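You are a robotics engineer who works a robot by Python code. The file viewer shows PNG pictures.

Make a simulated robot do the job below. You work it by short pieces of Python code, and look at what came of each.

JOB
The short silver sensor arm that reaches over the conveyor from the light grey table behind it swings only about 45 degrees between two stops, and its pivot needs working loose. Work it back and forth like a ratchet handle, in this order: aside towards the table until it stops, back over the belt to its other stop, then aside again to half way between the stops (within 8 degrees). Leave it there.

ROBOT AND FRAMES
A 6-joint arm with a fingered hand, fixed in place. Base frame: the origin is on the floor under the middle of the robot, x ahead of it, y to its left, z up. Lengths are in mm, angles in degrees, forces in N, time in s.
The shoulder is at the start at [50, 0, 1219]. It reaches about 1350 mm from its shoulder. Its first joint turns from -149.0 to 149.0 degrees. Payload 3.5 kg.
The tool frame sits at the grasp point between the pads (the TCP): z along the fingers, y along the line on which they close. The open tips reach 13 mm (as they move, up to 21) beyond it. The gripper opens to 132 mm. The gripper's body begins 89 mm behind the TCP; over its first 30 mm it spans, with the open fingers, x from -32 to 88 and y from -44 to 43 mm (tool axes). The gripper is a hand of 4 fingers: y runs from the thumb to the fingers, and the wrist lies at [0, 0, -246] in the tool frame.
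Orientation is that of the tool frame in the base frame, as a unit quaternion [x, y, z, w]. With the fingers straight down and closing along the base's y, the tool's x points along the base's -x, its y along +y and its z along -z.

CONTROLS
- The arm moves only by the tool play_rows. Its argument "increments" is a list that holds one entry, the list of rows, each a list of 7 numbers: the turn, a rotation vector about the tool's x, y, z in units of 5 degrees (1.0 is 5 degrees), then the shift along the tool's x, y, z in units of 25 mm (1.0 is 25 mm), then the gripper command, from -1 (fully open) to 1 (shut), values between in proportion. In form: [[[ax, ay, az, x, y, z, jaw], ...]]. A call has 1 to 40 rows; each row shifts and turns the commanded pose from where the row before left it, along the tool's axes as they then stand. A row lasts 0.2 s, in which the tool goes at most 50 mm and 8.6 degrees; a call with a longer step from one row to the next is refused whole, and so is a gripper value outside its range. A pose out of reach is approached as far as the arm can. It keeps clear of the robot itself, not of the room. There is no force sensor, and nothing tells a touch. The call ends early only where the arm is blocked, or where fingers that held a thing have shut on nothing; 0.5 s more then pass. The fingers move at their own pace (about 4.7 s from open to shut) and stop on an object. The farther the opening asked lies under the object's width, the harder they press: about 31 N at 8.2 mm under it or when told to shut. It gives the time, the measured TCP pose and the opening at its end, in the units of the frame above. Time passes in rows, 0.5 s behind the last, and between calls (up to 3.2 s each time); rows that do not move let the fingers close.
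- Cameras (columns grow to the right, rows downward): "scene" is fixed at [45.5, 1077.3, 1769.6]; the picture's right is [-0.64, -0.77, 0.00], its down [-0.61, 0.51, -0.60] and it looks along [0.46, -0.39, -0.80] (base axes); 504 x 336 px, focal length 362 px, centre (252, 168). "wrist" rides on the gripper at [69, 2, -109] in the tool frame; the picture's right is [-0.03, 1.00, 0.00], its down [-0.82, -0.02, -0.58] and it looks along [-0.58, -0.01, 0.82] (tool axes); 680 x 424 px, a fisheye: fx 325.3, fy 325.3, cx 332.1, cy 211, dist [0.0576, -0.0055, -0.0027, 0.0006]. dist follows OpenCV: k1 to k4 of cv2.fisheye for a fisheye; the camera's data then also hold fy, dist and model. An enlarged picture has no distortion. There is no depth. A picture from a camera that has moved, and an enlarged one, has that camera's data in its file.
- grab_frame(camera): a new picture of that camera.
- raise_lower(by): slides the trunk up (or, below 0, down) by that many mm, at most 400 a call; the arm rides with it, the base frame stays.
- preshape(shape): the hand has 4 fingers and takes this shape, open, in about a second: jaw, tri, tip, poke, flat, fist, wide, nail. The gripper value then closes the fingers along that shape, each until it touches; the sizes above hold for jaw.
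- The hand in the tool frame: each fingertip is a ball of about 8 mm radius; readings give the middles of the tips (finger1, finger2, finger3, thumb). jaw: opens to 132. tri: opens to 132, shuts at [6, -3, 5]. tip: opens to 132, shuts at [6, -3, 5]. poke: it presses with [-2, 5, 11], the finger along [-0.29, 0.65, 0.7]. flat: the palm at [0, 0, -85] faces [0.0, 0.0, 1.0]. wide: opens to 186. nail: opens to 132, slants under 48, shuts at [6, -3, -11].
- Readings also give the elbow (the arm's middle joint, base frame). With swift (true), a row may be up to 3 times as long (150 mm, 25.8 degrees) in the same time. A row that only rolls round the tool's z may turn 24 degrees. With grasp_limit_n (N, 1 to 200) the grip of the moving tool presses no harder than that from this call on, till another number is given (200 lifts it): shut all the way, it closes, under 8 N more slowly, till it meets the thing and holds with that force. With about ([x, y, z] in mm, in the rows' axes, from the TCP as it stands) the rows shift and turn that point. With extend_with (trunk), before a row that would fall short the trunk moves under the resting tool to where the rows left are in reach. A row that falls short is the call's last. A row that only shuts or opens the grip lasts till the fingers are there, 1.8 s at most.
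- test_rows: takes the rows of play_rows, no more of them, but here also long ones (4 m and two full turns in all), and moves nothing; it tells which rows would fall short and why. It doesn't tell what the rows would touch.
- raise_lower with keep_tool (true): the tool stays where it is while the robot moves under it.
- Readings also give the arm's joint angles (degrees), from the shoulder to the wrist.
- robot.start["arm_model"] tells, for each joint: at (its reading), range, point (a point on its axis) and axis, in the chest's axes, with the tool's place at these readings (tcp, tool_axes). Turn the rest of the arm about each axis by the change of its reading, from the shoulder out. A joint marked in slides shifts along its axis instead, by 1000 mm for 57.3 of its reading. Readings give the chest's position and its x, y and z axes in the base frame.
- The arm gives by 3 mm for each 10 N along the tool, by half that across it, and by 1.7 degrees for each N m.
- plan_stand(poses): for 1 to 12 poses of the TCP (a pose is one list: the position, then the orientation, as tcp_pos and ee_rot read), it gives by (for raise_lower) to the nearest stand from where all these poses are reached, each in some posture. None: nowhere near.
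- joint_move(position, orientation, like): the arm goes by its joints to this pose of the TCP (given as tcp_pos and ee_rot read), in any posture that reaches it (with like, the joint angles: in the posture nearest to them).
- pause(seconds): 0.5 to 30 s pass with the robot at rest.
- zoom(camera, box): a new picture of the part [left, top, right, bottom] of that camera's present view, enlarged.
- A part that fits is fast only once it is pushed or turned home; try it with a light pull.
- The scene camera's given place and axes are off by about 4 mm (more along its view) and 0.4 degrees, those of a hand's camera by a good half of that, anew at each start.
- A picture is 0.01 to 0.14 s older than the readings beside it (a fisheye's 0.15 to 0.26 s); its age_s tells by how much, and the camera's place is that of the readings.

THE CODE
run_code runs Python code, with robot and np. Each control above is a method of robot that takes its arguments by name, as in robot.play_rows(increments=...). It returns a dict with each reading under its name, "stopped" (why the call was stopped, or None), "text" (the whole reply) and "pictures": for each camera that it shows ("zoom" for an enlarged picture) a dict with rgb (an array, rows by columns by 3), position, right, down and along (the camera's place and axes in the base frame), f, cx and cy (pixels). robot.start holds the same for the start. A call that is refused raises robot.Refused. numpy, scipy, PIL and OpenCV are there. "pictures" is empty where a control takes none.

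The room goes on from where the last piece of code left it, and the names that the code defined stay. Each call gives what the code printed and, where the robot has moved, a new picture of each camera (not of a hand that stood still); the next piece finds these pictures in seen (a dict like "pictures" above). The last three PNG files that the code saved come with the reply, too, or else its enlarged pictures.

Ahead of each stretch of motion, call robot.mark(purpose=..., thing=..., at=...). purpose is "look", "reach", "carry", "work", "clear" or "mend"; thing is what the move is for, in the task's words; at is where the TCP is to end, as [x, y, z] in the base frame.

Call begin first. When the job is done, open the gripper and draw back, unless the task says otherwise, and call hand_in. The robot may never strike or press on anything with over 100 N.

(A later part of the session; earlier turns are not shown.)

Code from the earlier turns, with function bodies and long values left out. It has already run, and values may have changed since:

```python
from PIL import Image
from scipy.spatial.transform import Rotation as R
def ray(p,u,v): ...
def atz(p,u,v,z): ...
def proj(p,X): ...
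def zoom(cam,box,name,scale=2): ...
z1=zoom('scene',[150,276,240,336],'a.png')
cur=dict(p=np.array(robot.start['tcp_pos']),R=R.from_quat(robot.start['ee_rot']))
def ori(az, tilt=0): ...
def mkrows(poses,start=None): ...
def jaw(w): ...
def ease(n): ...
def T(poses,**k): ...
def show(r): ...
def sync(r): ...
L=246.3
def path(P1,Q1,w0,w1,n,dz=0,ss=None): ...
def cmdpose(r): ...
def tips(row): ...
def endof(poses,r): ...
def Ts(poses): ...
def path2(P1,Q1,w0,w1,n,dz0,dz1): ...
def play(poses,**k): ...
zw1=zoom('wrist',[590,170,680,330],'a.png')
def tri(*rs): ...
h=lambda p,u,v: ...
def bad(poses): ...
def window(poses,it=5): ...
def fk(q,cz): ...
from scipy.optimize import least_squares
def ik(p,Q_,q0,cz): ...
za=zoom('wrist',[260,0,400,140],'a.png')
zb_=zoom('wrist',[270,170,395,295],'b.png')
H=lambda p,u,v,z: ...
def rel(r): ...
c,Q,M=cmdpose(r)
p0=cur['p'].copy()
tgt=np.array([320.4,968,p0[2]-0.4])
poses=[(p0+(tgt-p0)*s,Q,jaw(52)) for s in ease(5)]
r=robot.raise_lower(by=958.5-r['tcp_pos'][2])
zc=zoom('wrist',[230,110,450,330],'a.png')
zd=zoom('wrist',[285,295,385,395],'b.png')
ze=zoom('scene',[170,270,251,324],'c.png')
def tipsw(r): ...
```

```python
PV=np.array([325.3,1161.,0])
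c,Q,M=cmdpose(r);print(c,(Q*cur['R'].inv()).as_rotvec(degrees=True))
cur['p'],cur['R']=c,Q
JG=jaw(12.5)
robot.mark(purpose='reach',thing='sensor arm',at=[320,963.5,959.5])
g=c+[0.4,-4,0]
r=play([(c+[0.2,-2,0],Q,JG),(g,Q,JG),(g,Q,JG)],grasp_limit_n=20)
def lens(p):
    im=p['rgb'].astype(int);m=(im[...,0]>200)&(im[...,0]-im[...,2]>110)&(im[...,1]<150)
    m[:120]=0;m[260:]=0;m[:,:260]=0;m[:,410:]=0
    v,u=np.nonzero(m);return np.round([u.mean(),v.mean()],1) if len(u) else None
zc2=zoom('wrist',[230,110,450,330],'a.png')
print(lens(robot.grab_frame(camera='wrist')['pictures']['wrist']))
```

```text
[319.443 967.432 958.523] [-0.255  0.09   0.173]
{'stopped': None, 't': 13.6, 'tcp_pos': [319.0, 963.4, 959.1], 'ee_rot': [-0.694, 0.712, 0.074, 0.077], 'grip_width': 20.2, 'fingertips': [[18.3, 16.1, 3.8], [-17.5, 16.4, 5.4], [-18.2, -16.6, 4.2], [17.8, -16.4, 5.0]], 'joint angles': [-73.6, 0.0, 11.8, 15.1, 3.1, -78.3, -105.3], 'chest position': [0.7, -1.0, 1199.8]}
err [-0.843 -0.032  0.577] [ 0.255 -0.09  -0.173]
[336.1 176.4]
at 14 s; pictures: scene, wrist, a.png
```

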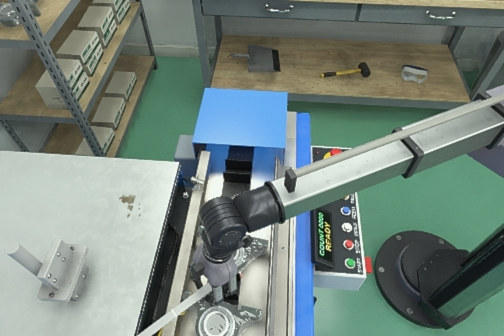

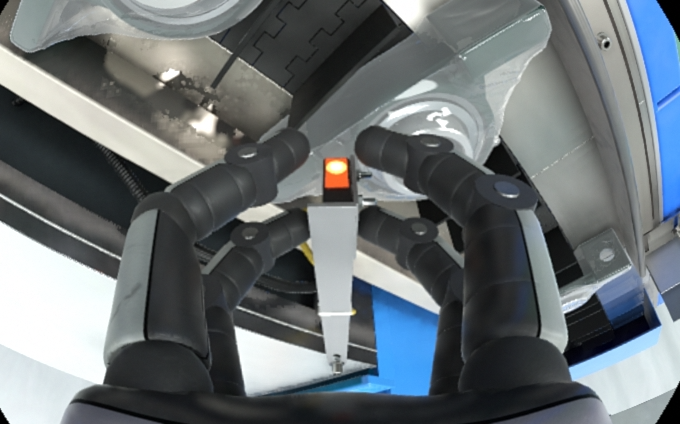

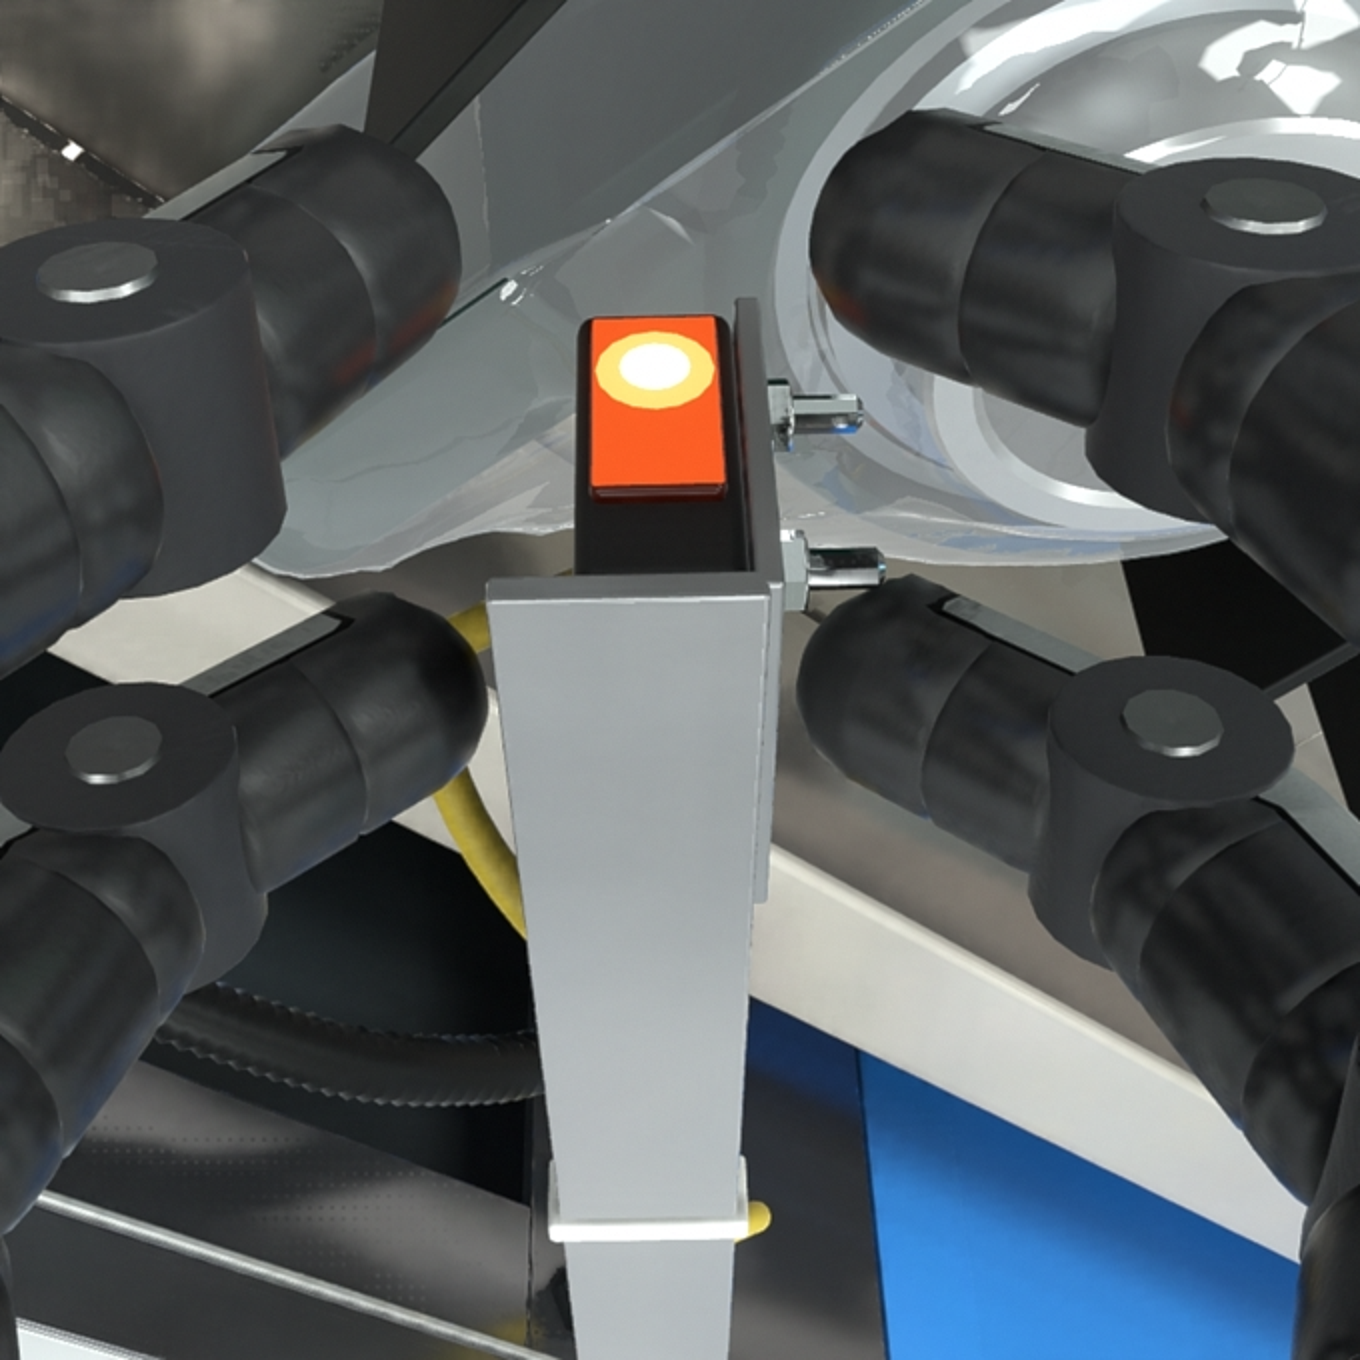

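```python
G0,Q0=g.copy(),Q
M0=np.array(r['tcp_pos']);QM0=R.from_quat(r['ee_rot'])
def arc(th):
    Z=R.from_euler('z',th,degrees=True);return PV+Z.apply(G0-PV),Z*Q0
def ang(p): 
    a=np.array(p)-PV;b=G0-PV;return np.degrees(np.arctan2(a[1],a[0])-np.arctan2(b[1],b[0]))
state=dict(th=0.)
def swing(to,n,ss=None):
    global r
    th0=state['th'];ss=np.linspace(0,1,n+1)[1:] if ss is None else ss
    poses=[(*arc(th0+(to-th0)*s),JG) for s in ss]
    r=robot.play_rows(increments=[mkrows(poses)])
    ok=r['stopped'] is None and 'out of reach' not in r['text']
    if ok: cur['p'],cur['R']=poses[-1][:2];state['th']=to
    else: print(r['text']);sync(r);state['th']=ang(r['tcp_pos'])
    p,Qq=arc(to);e=Qq.inv().apply(np.array(r['tcp_pos'])-p)
    er=(Qq.inv()*R.from_quat(r['ee_rot'])).as_rotvec(degrees=True)
    ln=lens(robot.grab_frame(camera='wrist')['pictures']['wrist'])
    print(to,'hand %.1f'%ang(r['tcp_pos']),'err',e.round(1),er.round(2),'w',r['grip_width'],'tips y',[t[1] for t in r['fingertips']],'lens',ln,'t',r['t'])
    return ok,e,ln
robot.mark(purpose='work',thing='sensor arm',at=arc(33)[0].round().tolist())
swing(10,5,ss=[0.03,0.2,0.47,0.75,1])
z_=zoom('wrist',[230,110,450,330],'a.png',1)
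```

```text
10 hand 9.4 err [-0.8  1.9 -0.5] [ 0.02 -0.12 -0.03] w 12.3 tips y [13.7, 15.9, -14.9, -14.3] lens None t 15.2
at 15 s; pictures: scene, wrist, a.png
```

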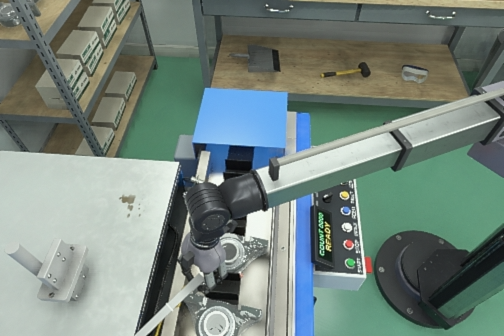

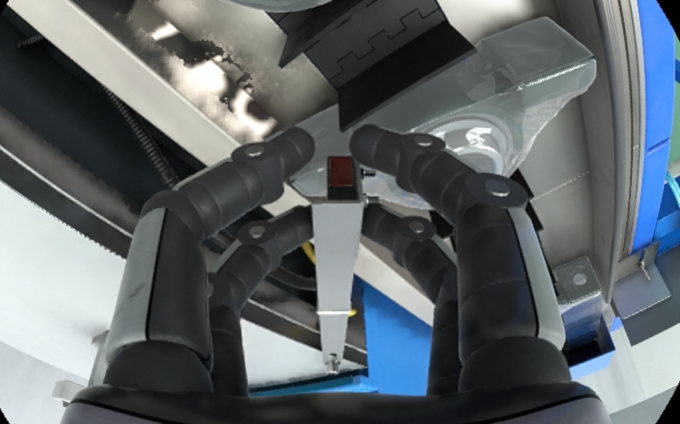

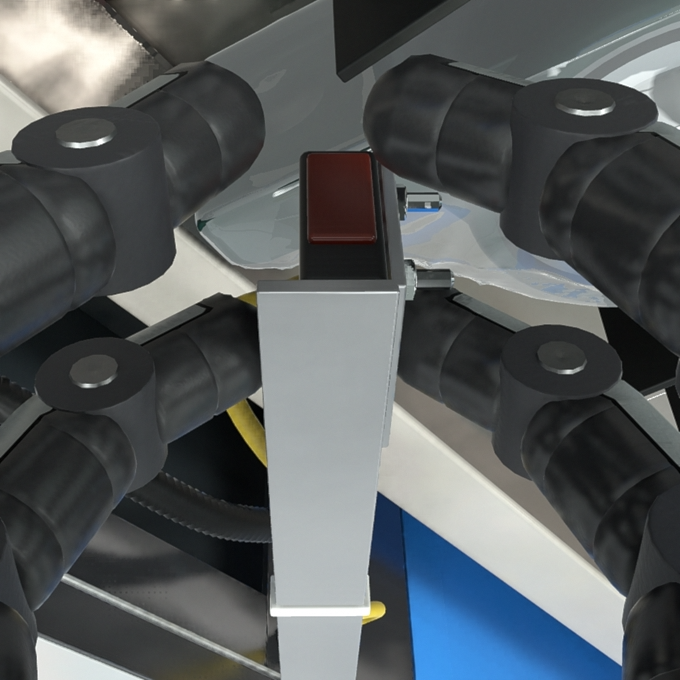

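```python
def barc(z):
    gr=z['rgb'].astype(float).mean(2)
    prof=gr[325:335].mean(0);m=prof>125
    from scipy.ndimage import label
    lb,n=label(m);best=None
    for i in range(1,n+1):
        u=np.nonzero(lb==i)[0]
        if 100<len(u)<170 and (best is None or abs(u.mean()-320)<abs(best.mean()-320)): best=u
    if best is None: return None
    u=best[0]+66.5
    return u,atz(z,u,330,968)
b0=barc(zc2);print(b0,barc(z_));A0=ang(b0[1])
def barang():
    z=robot.zoom(camera='wrist',box=[230,110,450,330])['pictures']['zoom'];b=barc(z)
    Image.fromarray(z['rgb']).save('a.png')
    return (None,None) if b is None else (round(ang(b[1])-A0,2),b[0])
print(barang())
for th in (14,18,22,26,29.5,33):
    ok,e,_=swing(th,2);a,u=barang();print('   bar',a,u)
    if not ok or a is None or th-a>2.0: break
```

```text
(np.float64(313.5), array([318.211, 966.824, 968.   ])) (np.float64(325.5), array([349.842, 967.99 , 968.   ]))
(np.float64(9.34), np.float64(325.5))
14 hand 13.8 err [ 0.7  0.6 -0.6] [-0.29  0.04  0.16] w 12.4 tips y [13.7, 13.7, -14.4, -14.3] lens None t 16.1
   bar 14.57 303.5
18 hand 17.6 err [-0.1  1.4  0.5] [-0.25  0.16 -0.11] w 12.5 tips y [13.7, 13.7, -15.0, -14.3] lens None t 17.0
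   bar 18.33 302.5
22 hand 21.4 err [-0.5  2.1 -0.4] [-0.25  0.16 -0.17] w 12.7 tips y [13.7, 13.7, -14.3, -14.3] lens None t 17.7
   bar 22.44 303.5
26 hand 25.8 err [-0.3  0.8  0.9] [-0.11  0.35  0.01] w 12.9 tips y [13.7, 14.8, -14.3, -14.3] lens [334.3 173.3] t 18.6
   bar 26.39 305.5
29.5 hand 28.8 err [ 0.3  2.4 -1. ] [-0.1   0.02 -0.1 ] w 11.9 tips y [13.7, 14.8, -14.1, -14.3] lens [336.6 172.4] t 19.5
   bar 29.15 312.5
33 hand 32.6 err [-0.2  1.5  0.1] [-0.15 -0.02 -0.16] w 12.9 tips y [13.7, 14.2, -15.3, -14.3] lens [333.8 172.6] t 20.6
   bar 33.37 305.5
at 21 s; pictures: scene, wrist, a.png
```

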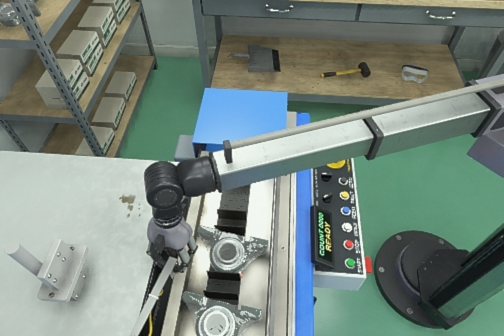

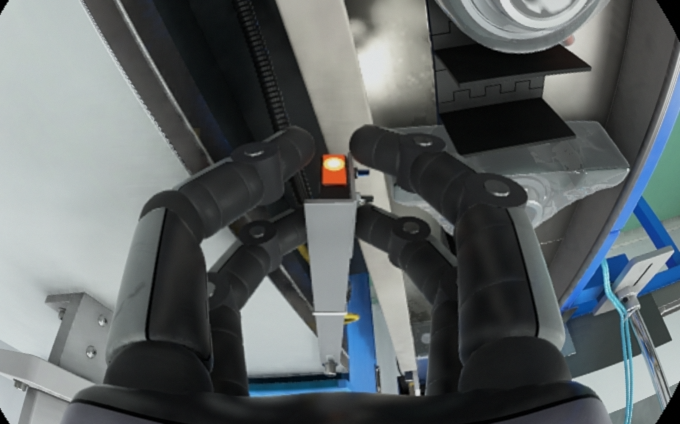

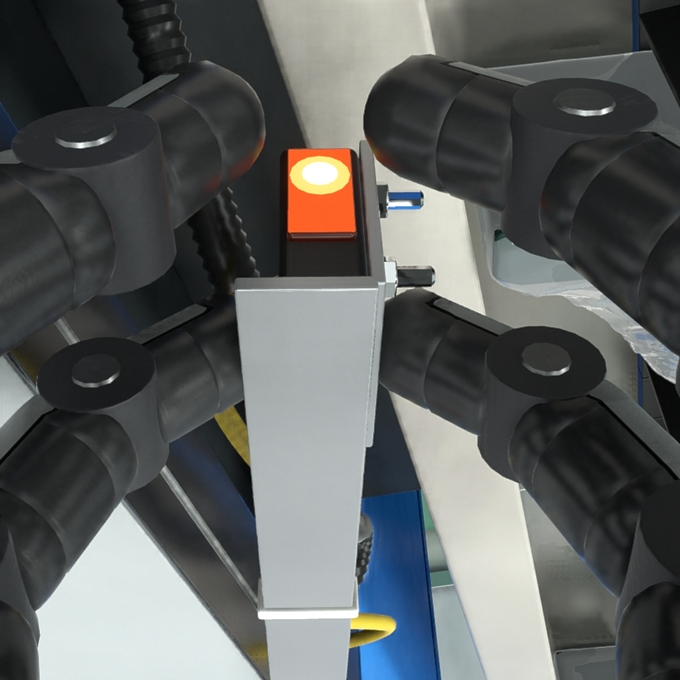

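```python
zf=zoom('wrist',[100,100,400,400],'a.png')
zs2=zoom('scene',[110,246,245,336],'b.png')
print(tipsw(r),r['joint angles'])
n_=np.array([0.706,0.708,0]);C_=np.array([288.5,1187.8,0])
print('dist of tips from edge',(tipsw(r)-C_)@n_)
W4=robot.grab_frame(camera='wrist')['pictures']['wrist']
for uv in [(85,0),(160,170),(280,315)]: 
    X=atz(W4,*uv,965);print(X,(X-C_)@n_)
```

```text
[[ 424.133  970.176  949.629]
 [ 404.904 1000.177  958.037]
 [ 430.278 1015.233  957.029]
 [ 447.691  985.314  949.559]] [-66.9, 0.0, 14.2, 17.4, 9.9, -83.3, -145.5]
dist of tips from edge [-58.321 -50.656 -22.082 -30.971]
[526.795 954.237 965.   ] 2.8735473698918432
[ 491.124 1006.022  965.   ] 14.354068334611215
[ 405.512 1092.1    965.   ] 14.85511960448339
at 21 s; pictures: a.png, b.png
```

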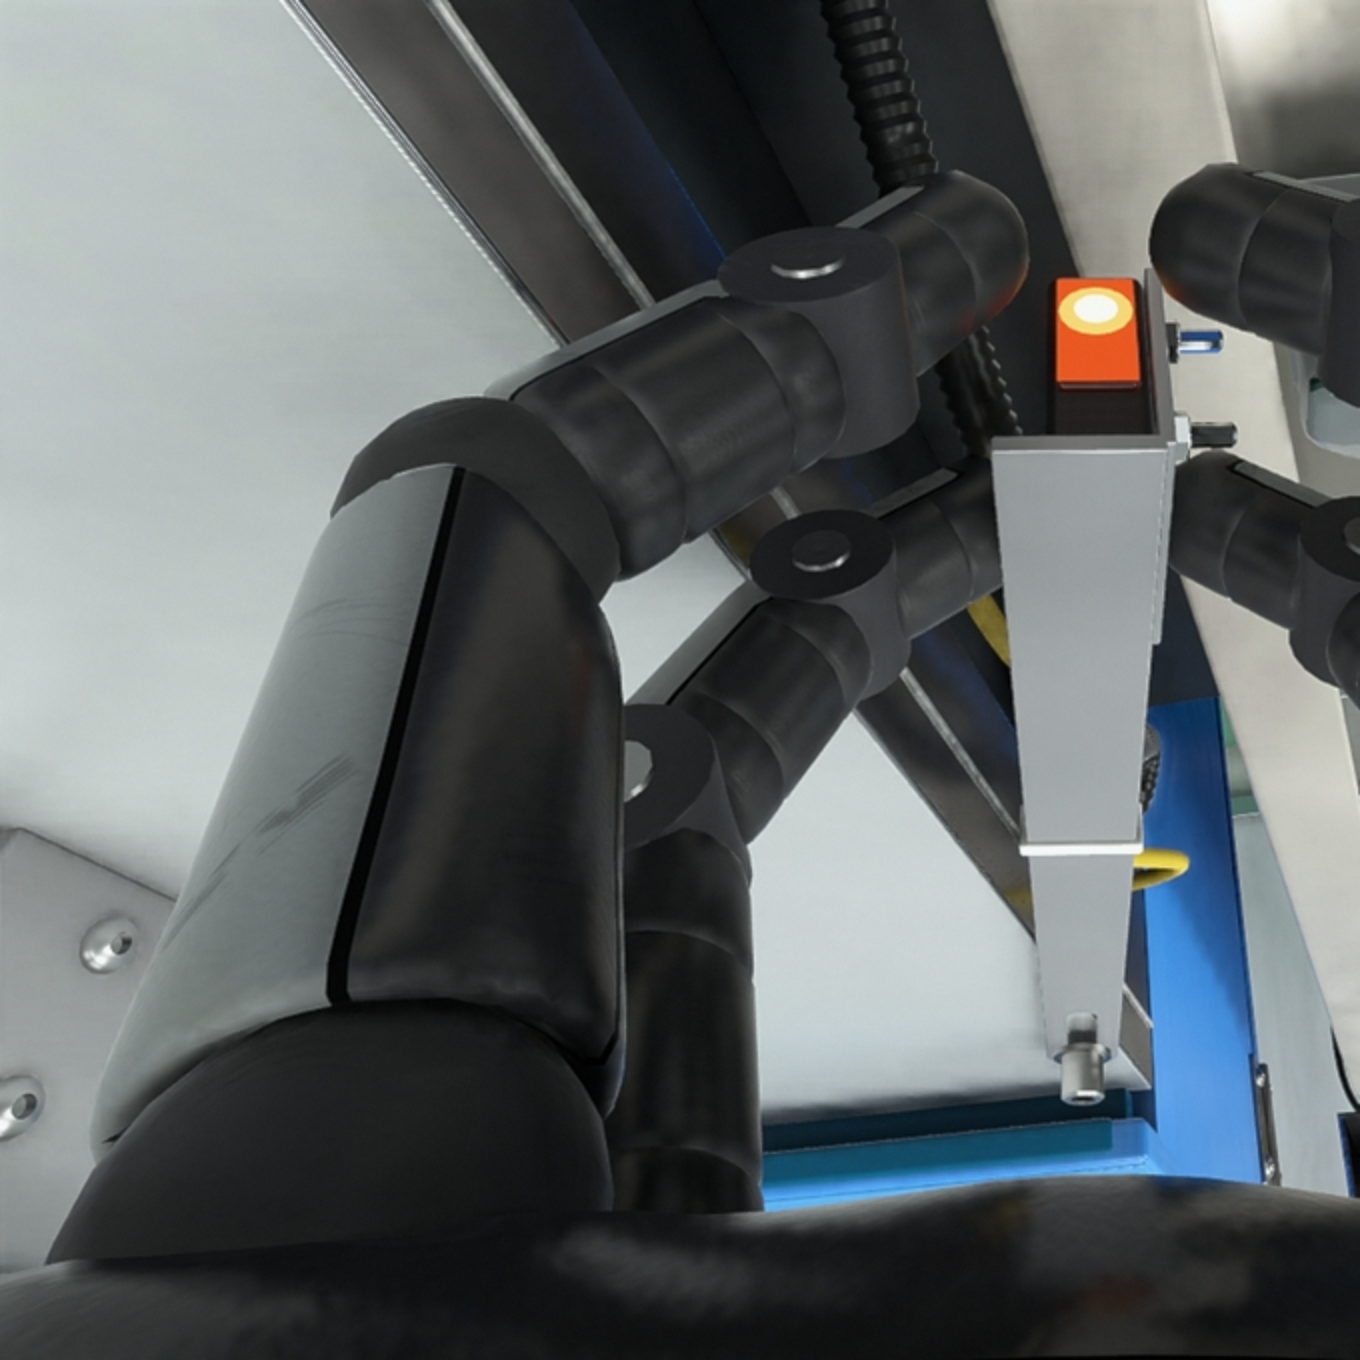

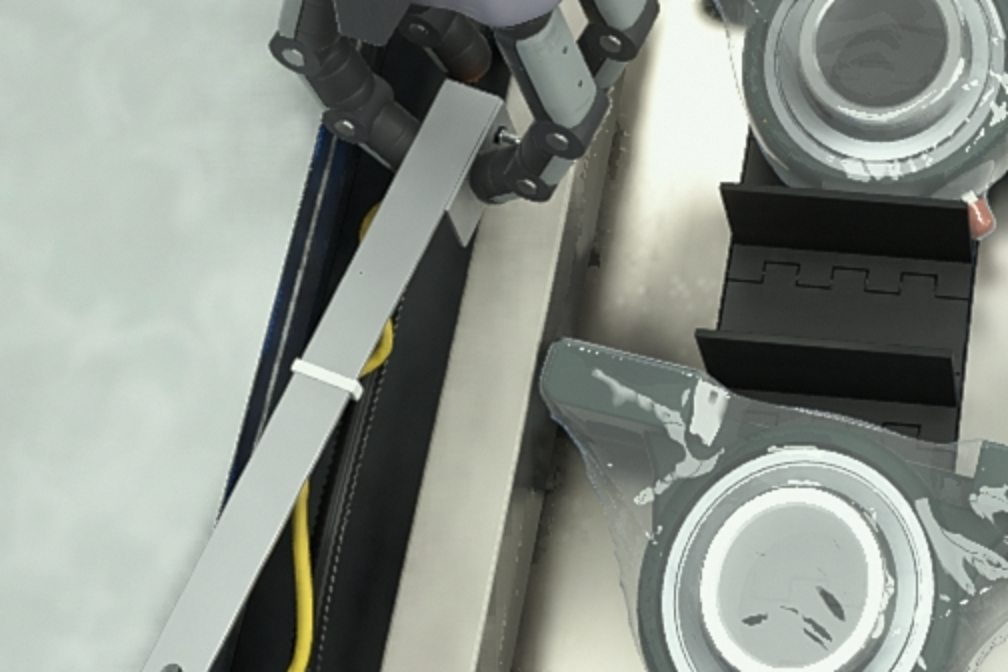

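```python
Qm=R.from_quat(r['ee_rot']);Pm=np.array(r['tcp_pos'])
def attoolx(p,u,v,x):
    o,d=h(p,u,v);o=Qm.inv().apply(o-Pm);d=Qm.inv().apply(d);return o+d*(x-o[0])/d[0]
for n,(u,v,x) in dict(farcap=(822,551,-8),far_l=(752,560,-9),far_r=(892,548,-9),nearcap=(806,260,28),near_l=(720,272,27),near_r=(898,258,27),neartip=(960,245,18),neartip_edge=(1028,250,18),nearback=(722,296,18+6)).items():
    t=attoolx(zf,u,v,x);X=Pm+Qm.apply([-18 if x<0 else 18,t[1],t[2]]);print(n,t,X,(X-C_)@n_)
for uv in [(290,0),(560,348),(857,712),(1033,938),(1150,1088)]:
    print(uv,[((H(zf,*uv,z)-C_)@n_).round(1) for z in (960,963,966)])
for n,a,b,c_ in [('bolttop',(zd,702,1026),(zb_,687,1219),(1083,1097)),('boltbase',(zd,700,882),(zb_,685,1115),(1082,1054)),('tabcorner',(zd,1200,926),(zb_,1120,1235),(1152,1088))]:
    print(n,*tri(h(*a),h(*b),h(zf,*c_)))
for uv in [(322,122),(218,520)]: print((H(zs2,*uv,964)+[2.7,-5.8,0]-C_)@n_)
```

```text
farcap [ -8.    -28.624 -12.552] [ 443.316 1019.564  974.47 ] -9.81113372187513
far_l [ -9.    -36.354 -12.613] [ 449.887 1023.635  974.515] -2.2895623860215144
far_r [ -9.    -21.433 -11.024] [ 437.039 1016.034  972.989] -16.741330440290902
nearcap [ 28.    -23.193 -17.8  ] [457.874 985.865 972.114] -23.392050633997517
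near_l [ 27.    -30.835 -17.623] [464.343 989.933 971.926] -15.944687987717995
near_r [ 27.    -15.737 -15.621] [451.299 982.311 969.998] -30.55031024030361
neartip [ 18.    -13.267   7.352] [446.636 985.047 947.533] -31.90503470563534
neartip_edge [18.    -5.826  5.62 ] [440.512 980.812 949.242] -39.226968766989515
nearback [ 24.    -31.694 -16.118] [464.905 990.651 970.452] -15.03976440161262
(290, 0) [np.float64(7.9), np.float64(5.5), np.float64(3.1)]
(560, 348) [np.float64(8.3), np.float64(5.9), np.float64(3.5)]
(857, 712) [np.float64(7.0), np.float64(4.6), np.float64(2.3)]
(1033, 938) [np.float64(7.0), np.float64(4.7), np.float64(2.4)]
(1150, 1088) [np.float64(7.1), np.float64(4.7), np.float64(2.4)]
bolttop [ 325.831 1166.13   976.903] [1.6, 0.5, 1.1]
boltbase [ 325.941 1166.046  967.506] [1.6, 0.7, 0.9]
tabcorner [ 287.985 1194.527  963.505] [1.4, 0.5, 0.9]
6.386378357765639
6.263012400881378
at 21 s; pictures: none, as the robot has not moved
```

```python
robot.mark(purpose='work',thing='sensor arm',at=arc(36)[0].round().tolist())
ok,e,_=swing(36,2);print(barang())
zf=zoom('wrist',[100,100,400,400],'a.png')
zs2=zoom('scene',[125,246,200,296],'b.png')
```

```text
36 hand 35.9 err [-0.5  0.4 -1.5] [0.03 0.19 0.04] w 12.9 tips y [13.7, 14.2, -15.3, -14.3] lens None t 21.4
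(np.float64(36.5), np.float64(302.5))
at 21 s; pictures: scene, wrist, a.png, b.png
```

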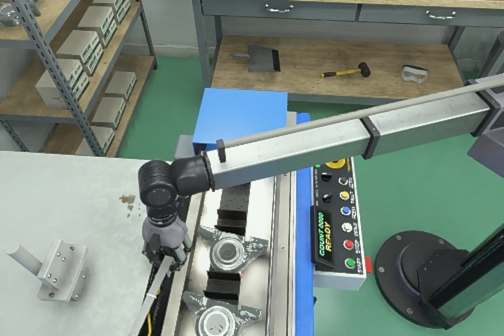

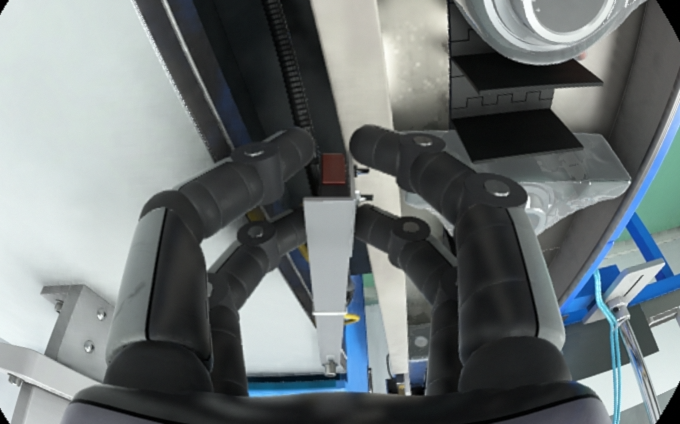

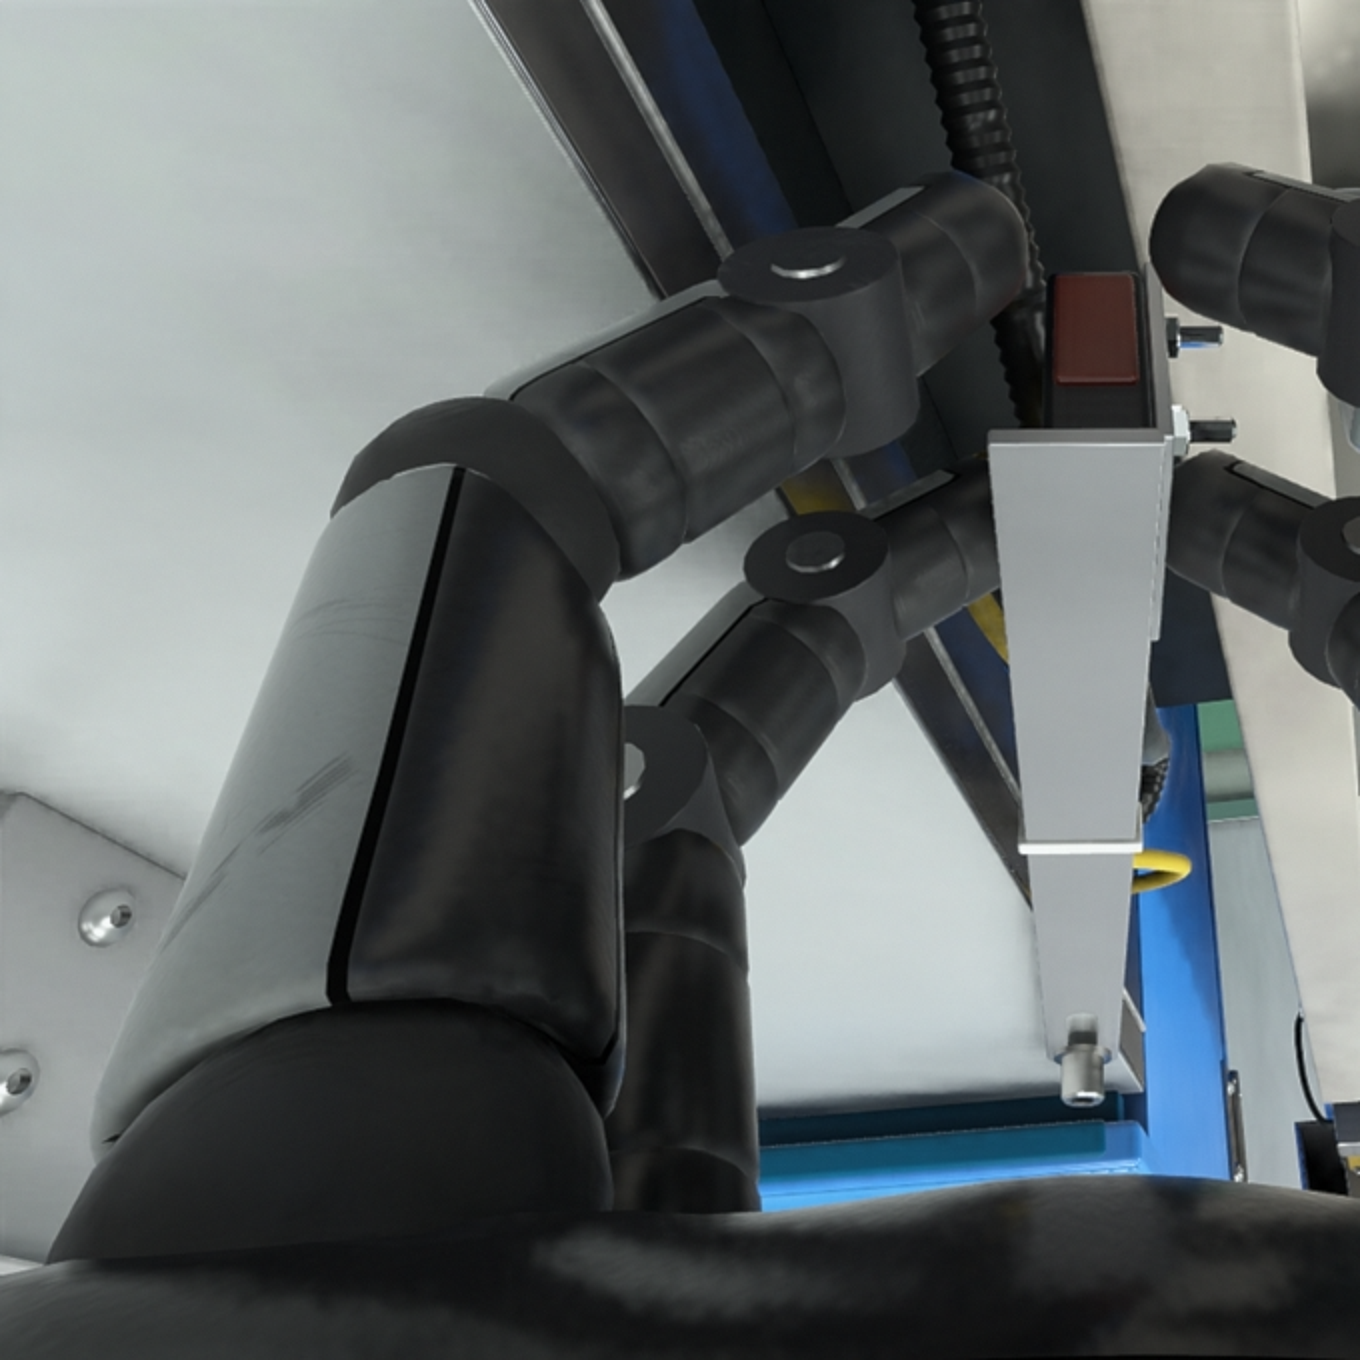

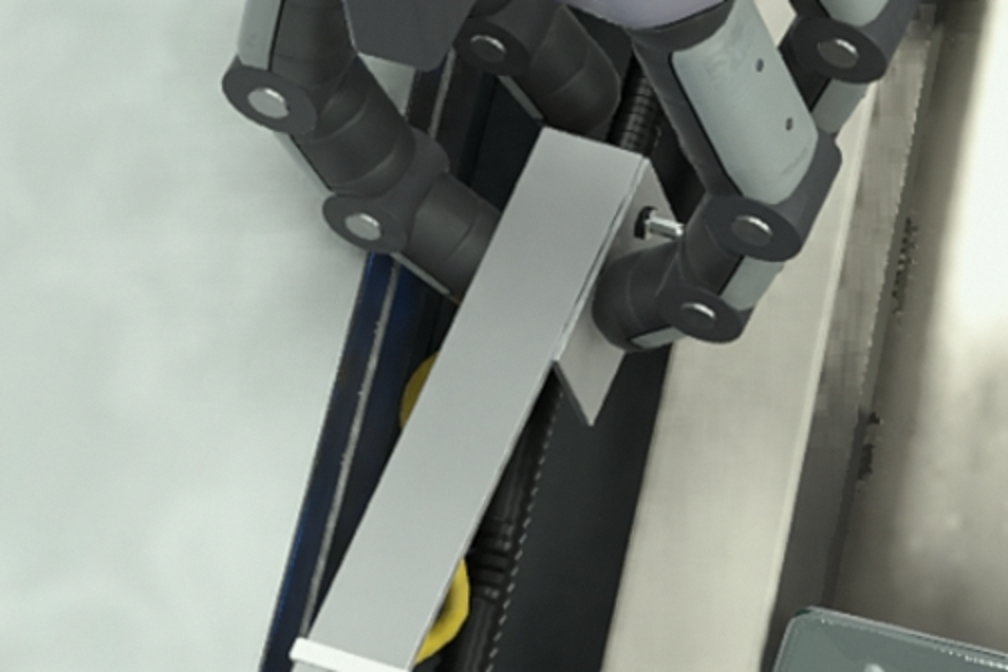

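```python
c,Q,M=cmdpose(r);print('cmd drift',c-cur['p'],(Q*cur['R'].inv()).as_rotvec(degrees=True))
B0=G0+Q0.apply([-18,14.25,5]);WZ=(G0-L*Q0.apply([0,0,1]))[2]
def pose(th,k=0,w=12.5,roll=22.5,wg=None):
    Z=R.from_euler('z',th,degrees=True)
    Qq=Z*Q0*R.from_euler('y',10*k*k,degrees=True)*R.from_euler('x',roll*k,degrees=True)
    p=PV+Z.apply(B0-PV)-Qq.apply([-18,w/2+8,5]);p[2]=WZ+L*Qq.apply([0,0,1])[2]
    return p,Qq,jaw(w if wg is None else wg)
def clear(p,Qq,w):
    out=[]
    for x in(-18,18):
        a=np.array([x,-(w/2+8),5]);pts=p+Qq.apply([a+s*np.array([0,-12.5,-17]) for s in np.linspace(0,1,11)])
        u=(pts-C_)@n_-4.5;v=pts[:,2]-963.5
        out.append(round(float(np.min(np.hypot(np.minimum(u,0),np.maximum(v,0)))-8),1))
    return out,[round(float((p+Qq.apply([-18,s*(w/2+8),5]))[2]),1) for s in(1,-1)]
plan=[(36,0,12.5),(36,.22,14),(36,.5,19),(36.3,.76,22),(37.3,.95,24),(39,1,24)]
for a in plan:
    p,Qq,j=pose(*a);print(a,p,Qq.apply([1,0,0]),clear(p,Qq,a[2]))
for th in(42,46): p,Qq,j=pose(th,1,24);print(th,clear(p,Qq,24),ik(p,Qq,np.array(r['joint angles']),1200))
poses=[pose(36,.22,14,wg=12.5),pose(36,.5,19,wg=16),pose(36.3,.76,22,wg=20),pose(37.3,.95,24),pose(38.2,1,24),pose(39,1,24)]
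print([window(poses[:n],4) for n in(1,3,6)]);print(np.round(mkrows(poses),2))
```

```text
cmd drift [-0.323  0.314  0.663] [ 0.003 -0.     0.031]
(36, 0, 12.5) [437.013 997.956 958.523] [ 0.557 -0.804 -0.208] ([2.2, 3.8], [957.4, 957.4])
(36, 0.22, 14) [437.368 997.905 959.   ] [ 0.558 -0.806 -0.2  ] ([3.1, 5.0], [956.4, 959.0])
(36, 0.5, 19) [438.88  998.665 961.188] [ 0.561 -0.811 -0.165] ([1.9, 5.4], [956.0, 962.7])
(36.3, 0.76, 22) [440.077 999.638 965.418] [ 0.57  -0.814 -0.108] ([1.5, 6.1], [957.1, 968.2])
(37.3, 0.95, 24) [ 442.718 1002.073  970.392] [ 0.587 -0.808 -0.052] ([3.2, 5.0], [959.4, 974.0])
(39, 1, 24) [ 447.084 1005.622  972.028] [ 0.611 -0.791 -0.035] ([4.2, 3.5], [960.4, 975.7])
42 ([4.2, 2.9], [960.4, 975.7]) [ -70.27    -0.      13.397   16.597   -9.885  -69.585 -148.245]
46 ([4.2, 2.9], [960.4, 975.7]) [ -69.57     0.      13.677   16.877   -8.122  -68.849 -153.211]
[[-3.8, 2.2], [-4.2, 1.8], [-3.4, 2.2]]
[[ 0.99  0.1  -0.    0.01 -0.01 -0.02  0.81]
 [ 1.26  0.4  -0.06 -0.01 -0.07 -0.08  0.76]
 [ 1.16  0.62 -0.22 -0.03 -0.09 -0.15  0.7 ]
 [ 0.84  0.55 -0.4  -0.04 -0.19 -0.15  0.64]
 [ 0.22  0.11 -0.24 -0.01 -0.13 -0.02  0.64]
 [-0.01 -0.06 -0.15 -0.   -0.1   0.04  0.64]]
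at 21 s; pictures: scene, wrist
```

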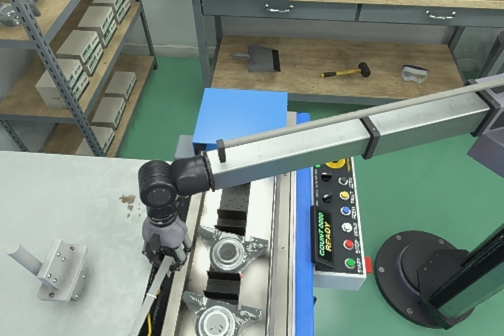

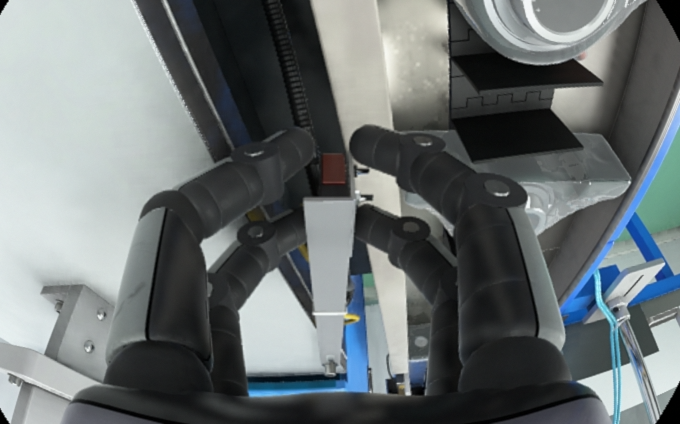

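```python
cur['p'],cur['R']=c,Q
robot.mark(purpose='work',thing='sensor arm',at=poses[-1][0].round().tolist())
r=play(poses)
def look():
    global zf,zs2
    zf=zoom('wrist',[190,100,490,400],'a.png')
    zs2=zoom('scene',[100,246,235,336],'b.png')
look();print(tipsw(r))
```

```text
{'stopped': None, 't': 23.1, 'tcp_pos': [443.9, 1004.3, 971.9], 'ee_rot': [0.879, -0.435, 0.07, -0.18], 'grip_width': 25.0, 'fingertips': [[18.1, 20.3, 3.9], [-18.6, 26.2, 6.0], [-18.9, -18.9, 5.0], [18.0, -19.5, 5.0]], 'joint angles': [-71.0, 0.0, 13.2, 16.3, -11.1, -70.6, -144.5], 'chest position': [0.2, -1.2, 1199.9]}
err [-3.184 -1.322 -0.128] [-0.247  0.188  0.031]
[[ 441.033  979.693  960.017]
 [ 414.815 1005.962  957.078]
 [ 447.732 1031.036  975.045]
 [ 470.738 1002.198  974.033]]
at 23 s; pictures: scene, wrist, a.png, b.png
```

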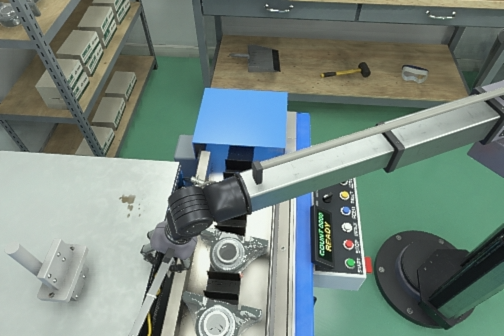

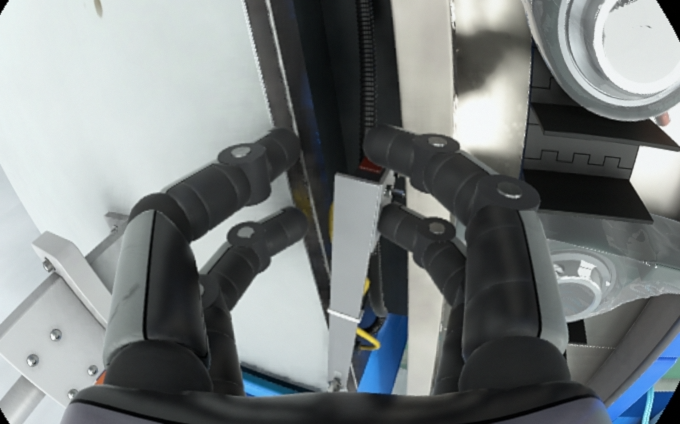

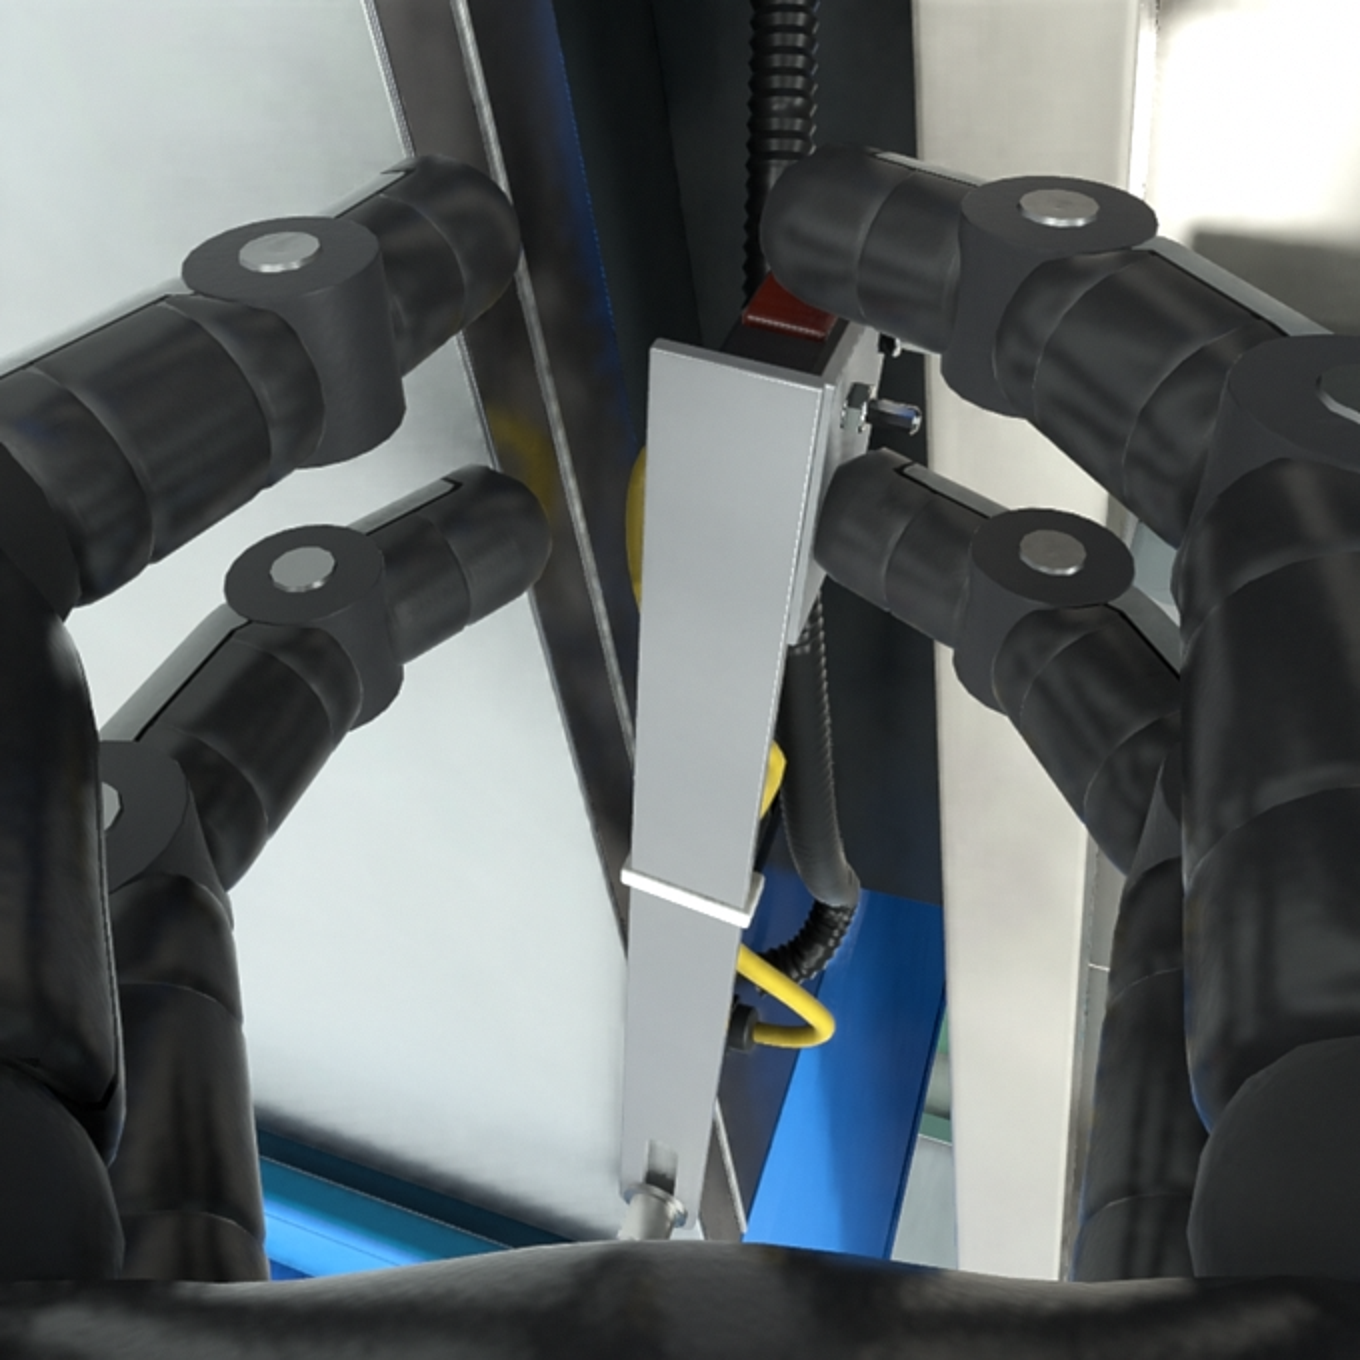

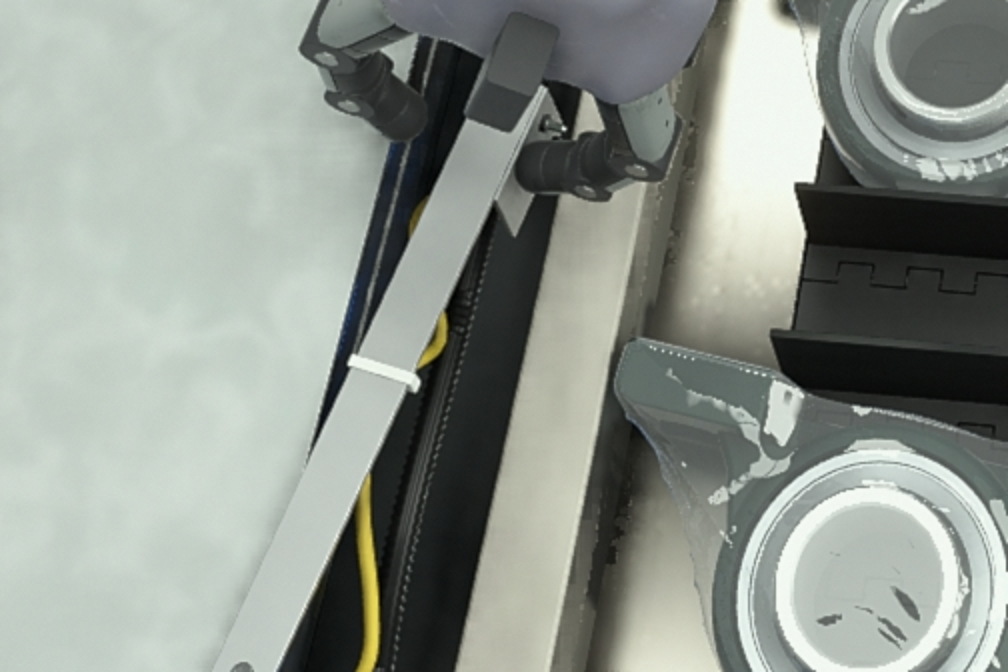

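```python
from scipy.ndimage import map_coordinates
def barazi(p,guess,piv,z=967,rr=(45,150)):
    # fit both long edges of the bar in a picture, on the plane z
    gr=p['rgb'].astype(float).mean(2);a=np.radians(guess);e=np.array([np.cos(a),np.sin(a),0]);n=np.array([-np.sin(a),np.cos(a),0]);out=[]
    for sg in(-1,1):
        pts=[]
        for rho in np.arange(rr[0],rr[1],1.):
            ts=np.arange(3,16,.1)*sg
            uv=np.array([proj(p,np.array([piv[0],piv[1],z])+rho*e+t*n) for t in ts])
            if uv.min()<1 or uv[:,0].max()>gr.shape[1]-2 or uv[:,1].max()>gr.shape[0]-2: continue
            v=map_coordinates(gr,[uv[:,1]-.5,uv[:,0]-.5],order=1);d=np.abs(v-v[:8].mean())
            k=np.nonzero(d>50)[0]
            if len(k): pts.append((rho,ts[k[0]]))
        pts=np.array(pts)
        if len(pts)<15: out.append(None);continue
        f=least_squares(lambda x:x[0]+x[1]*pts[:,0]-pts[:,1],[9*sg,0],loss='cauchy',f_scale=.2).x
        out.append((round(float(guess+np.degrees(np.arctan(f[1]))),2),round(float(f[0]),1),round(float(f[0]+f[1]*130),1),len(pts)))
    return out
PS=H(zs2,243,672,976);print(PS)
print('start',barazi(z1,268.7,PS,rr=(70,195)))
print('stop scene',barazi(zs2,304,PS,rr=(45,160)))
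print('stop wrist',barazi(zf,304,[325.9,1166],rr=(60,195)))
print('start wrist',barazi(zc,268.5,[325.9,1166],rr=(80,195)))
t0_=H(z1,273,416,968)-PS;t1_=H(zs2,385,371,968)-PS
print([np.degrees(np.arctan2(t[1],t[0]))%360 for t in(t0_,t1_)],np.linalg.norm(t0_[:2]),np.linalg.norm(t1_[:2]))
c,Q,M=cmdpose(r);print('cmd drift',c-cur['p'],(Q*cur['R'].inv()).as_rotvec(degrees=True))
zstop=zs2
```

```text
[ 334.344 1152.418  976.   ]
start [None, (274.06, -2.1, 10.1, 41)]
stop scene [(303.0, -5.5, -7.8, 111), (303.76, 11.8, 11.2, 103)]
stop wrist [(303.13, -9.9, -11.9, 131), (303.75, 7.0, 6.5, 107)]
start wrist [(267.53, -8.2, -10.4, 100), (268.69, 8.1, 8.5, 115)]
[np.float64(261.0930079679605), np.float64(304.68123284826356)] 90.86135043955203 86.93299446456953
cmd drift [ 0.802 -0.025 -0.298] [-0.003  0.002 -0.003]
at 23 s; pictures: scene, wrist
```

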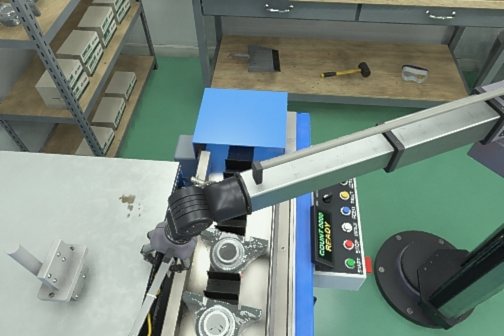

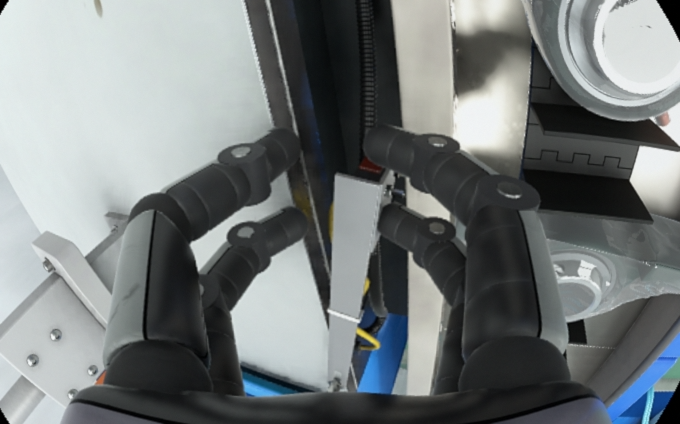

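```python
cur['p'],cur['R']=c,Q
plan=[(37.5,.97,24),(36,.78,23),(34.8,.5,20),(32.5,.22,14),(28,0,12.5),(22,0,12.5),(15.5,0,12.5),(9,0,12.5),(3,0,12.5),(-2,0,12.5),(-6,0,12.5),(-8.7,0,12.5),(-10.6,0,12.5),(-12,0,12.5)]
poses=[pose(*a) for a in plan]
poses=[(p-[0,0,0.5],q_,j) for p,q_,j in poses]
for a,(p,q_,j) in zip(plan[:5],poses): print(a,clear(p,q_,a[2]))
print([window(poses[:n],4) for n in(1,4,8,14)]);print(np.linalg.norm(np.array(mkrows(poses))[:,:3],axis=1)*5)
if not bad(poses):
    robot.mark(purpose='work',thing='sensor arm',at=poses[-1][0].round().tolist())
    r=play(poses);look();print(barazi(zf,258,[325.9,1166],rr=(60,195)))
```

```text
(37.5, 0.97, 24) ([3.2, 4.8], [959.3, 974.1])
(36, 0.78, 23) ([1.7, 6.5], [956.6, 968.3])
(34.8, 0.5, 20) ([4.4, 8.6], [955.4, 962.3])
(32.5, 0.22, 14) ([12.6, 17.6], [955.9, 958.5])
(28, 0, 12.5) ([24.2, 33.8], [956.9, 956.9])
[[-3.0, 2.6], [-3.0, 2.2], [-2.2, 3.0], [-1.8, 3.4]]
[1.721 5.534 7.206 6.614 5.991 6.    6.5   6.5   6.    5.    4.    2.7
 1.9   1.4  ]
{'stopped': None, 't': 26.4, 'tcp_pos': [276.5, 968.3, 957.9], 'ee_rot': [-0.616, 0.781, 0.065, 0.079], 'grip_width': 23.0, 'fingertips': [[17.6, 14.1, 3.9], [-18.4, 15.5, 4.1], [-18.9, -18.9, 5.0], [18.3, -16.9, 4.2]], 'joint angles': [-76.8, 0.0, 11.9, 14.8, 0.3, -78.2, -89.8], 'chest position': [1.4, 0.7, 1198.7]}
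err [-2.385 -0.584 -0.123] [-0.199  0.297 -0.144]
[(257.29, -9.9, -11.5, 119), (258.34, 6.1, 6.9, 134)]
at 27 s; pictures: scene, wrist, a.png, b.png
```

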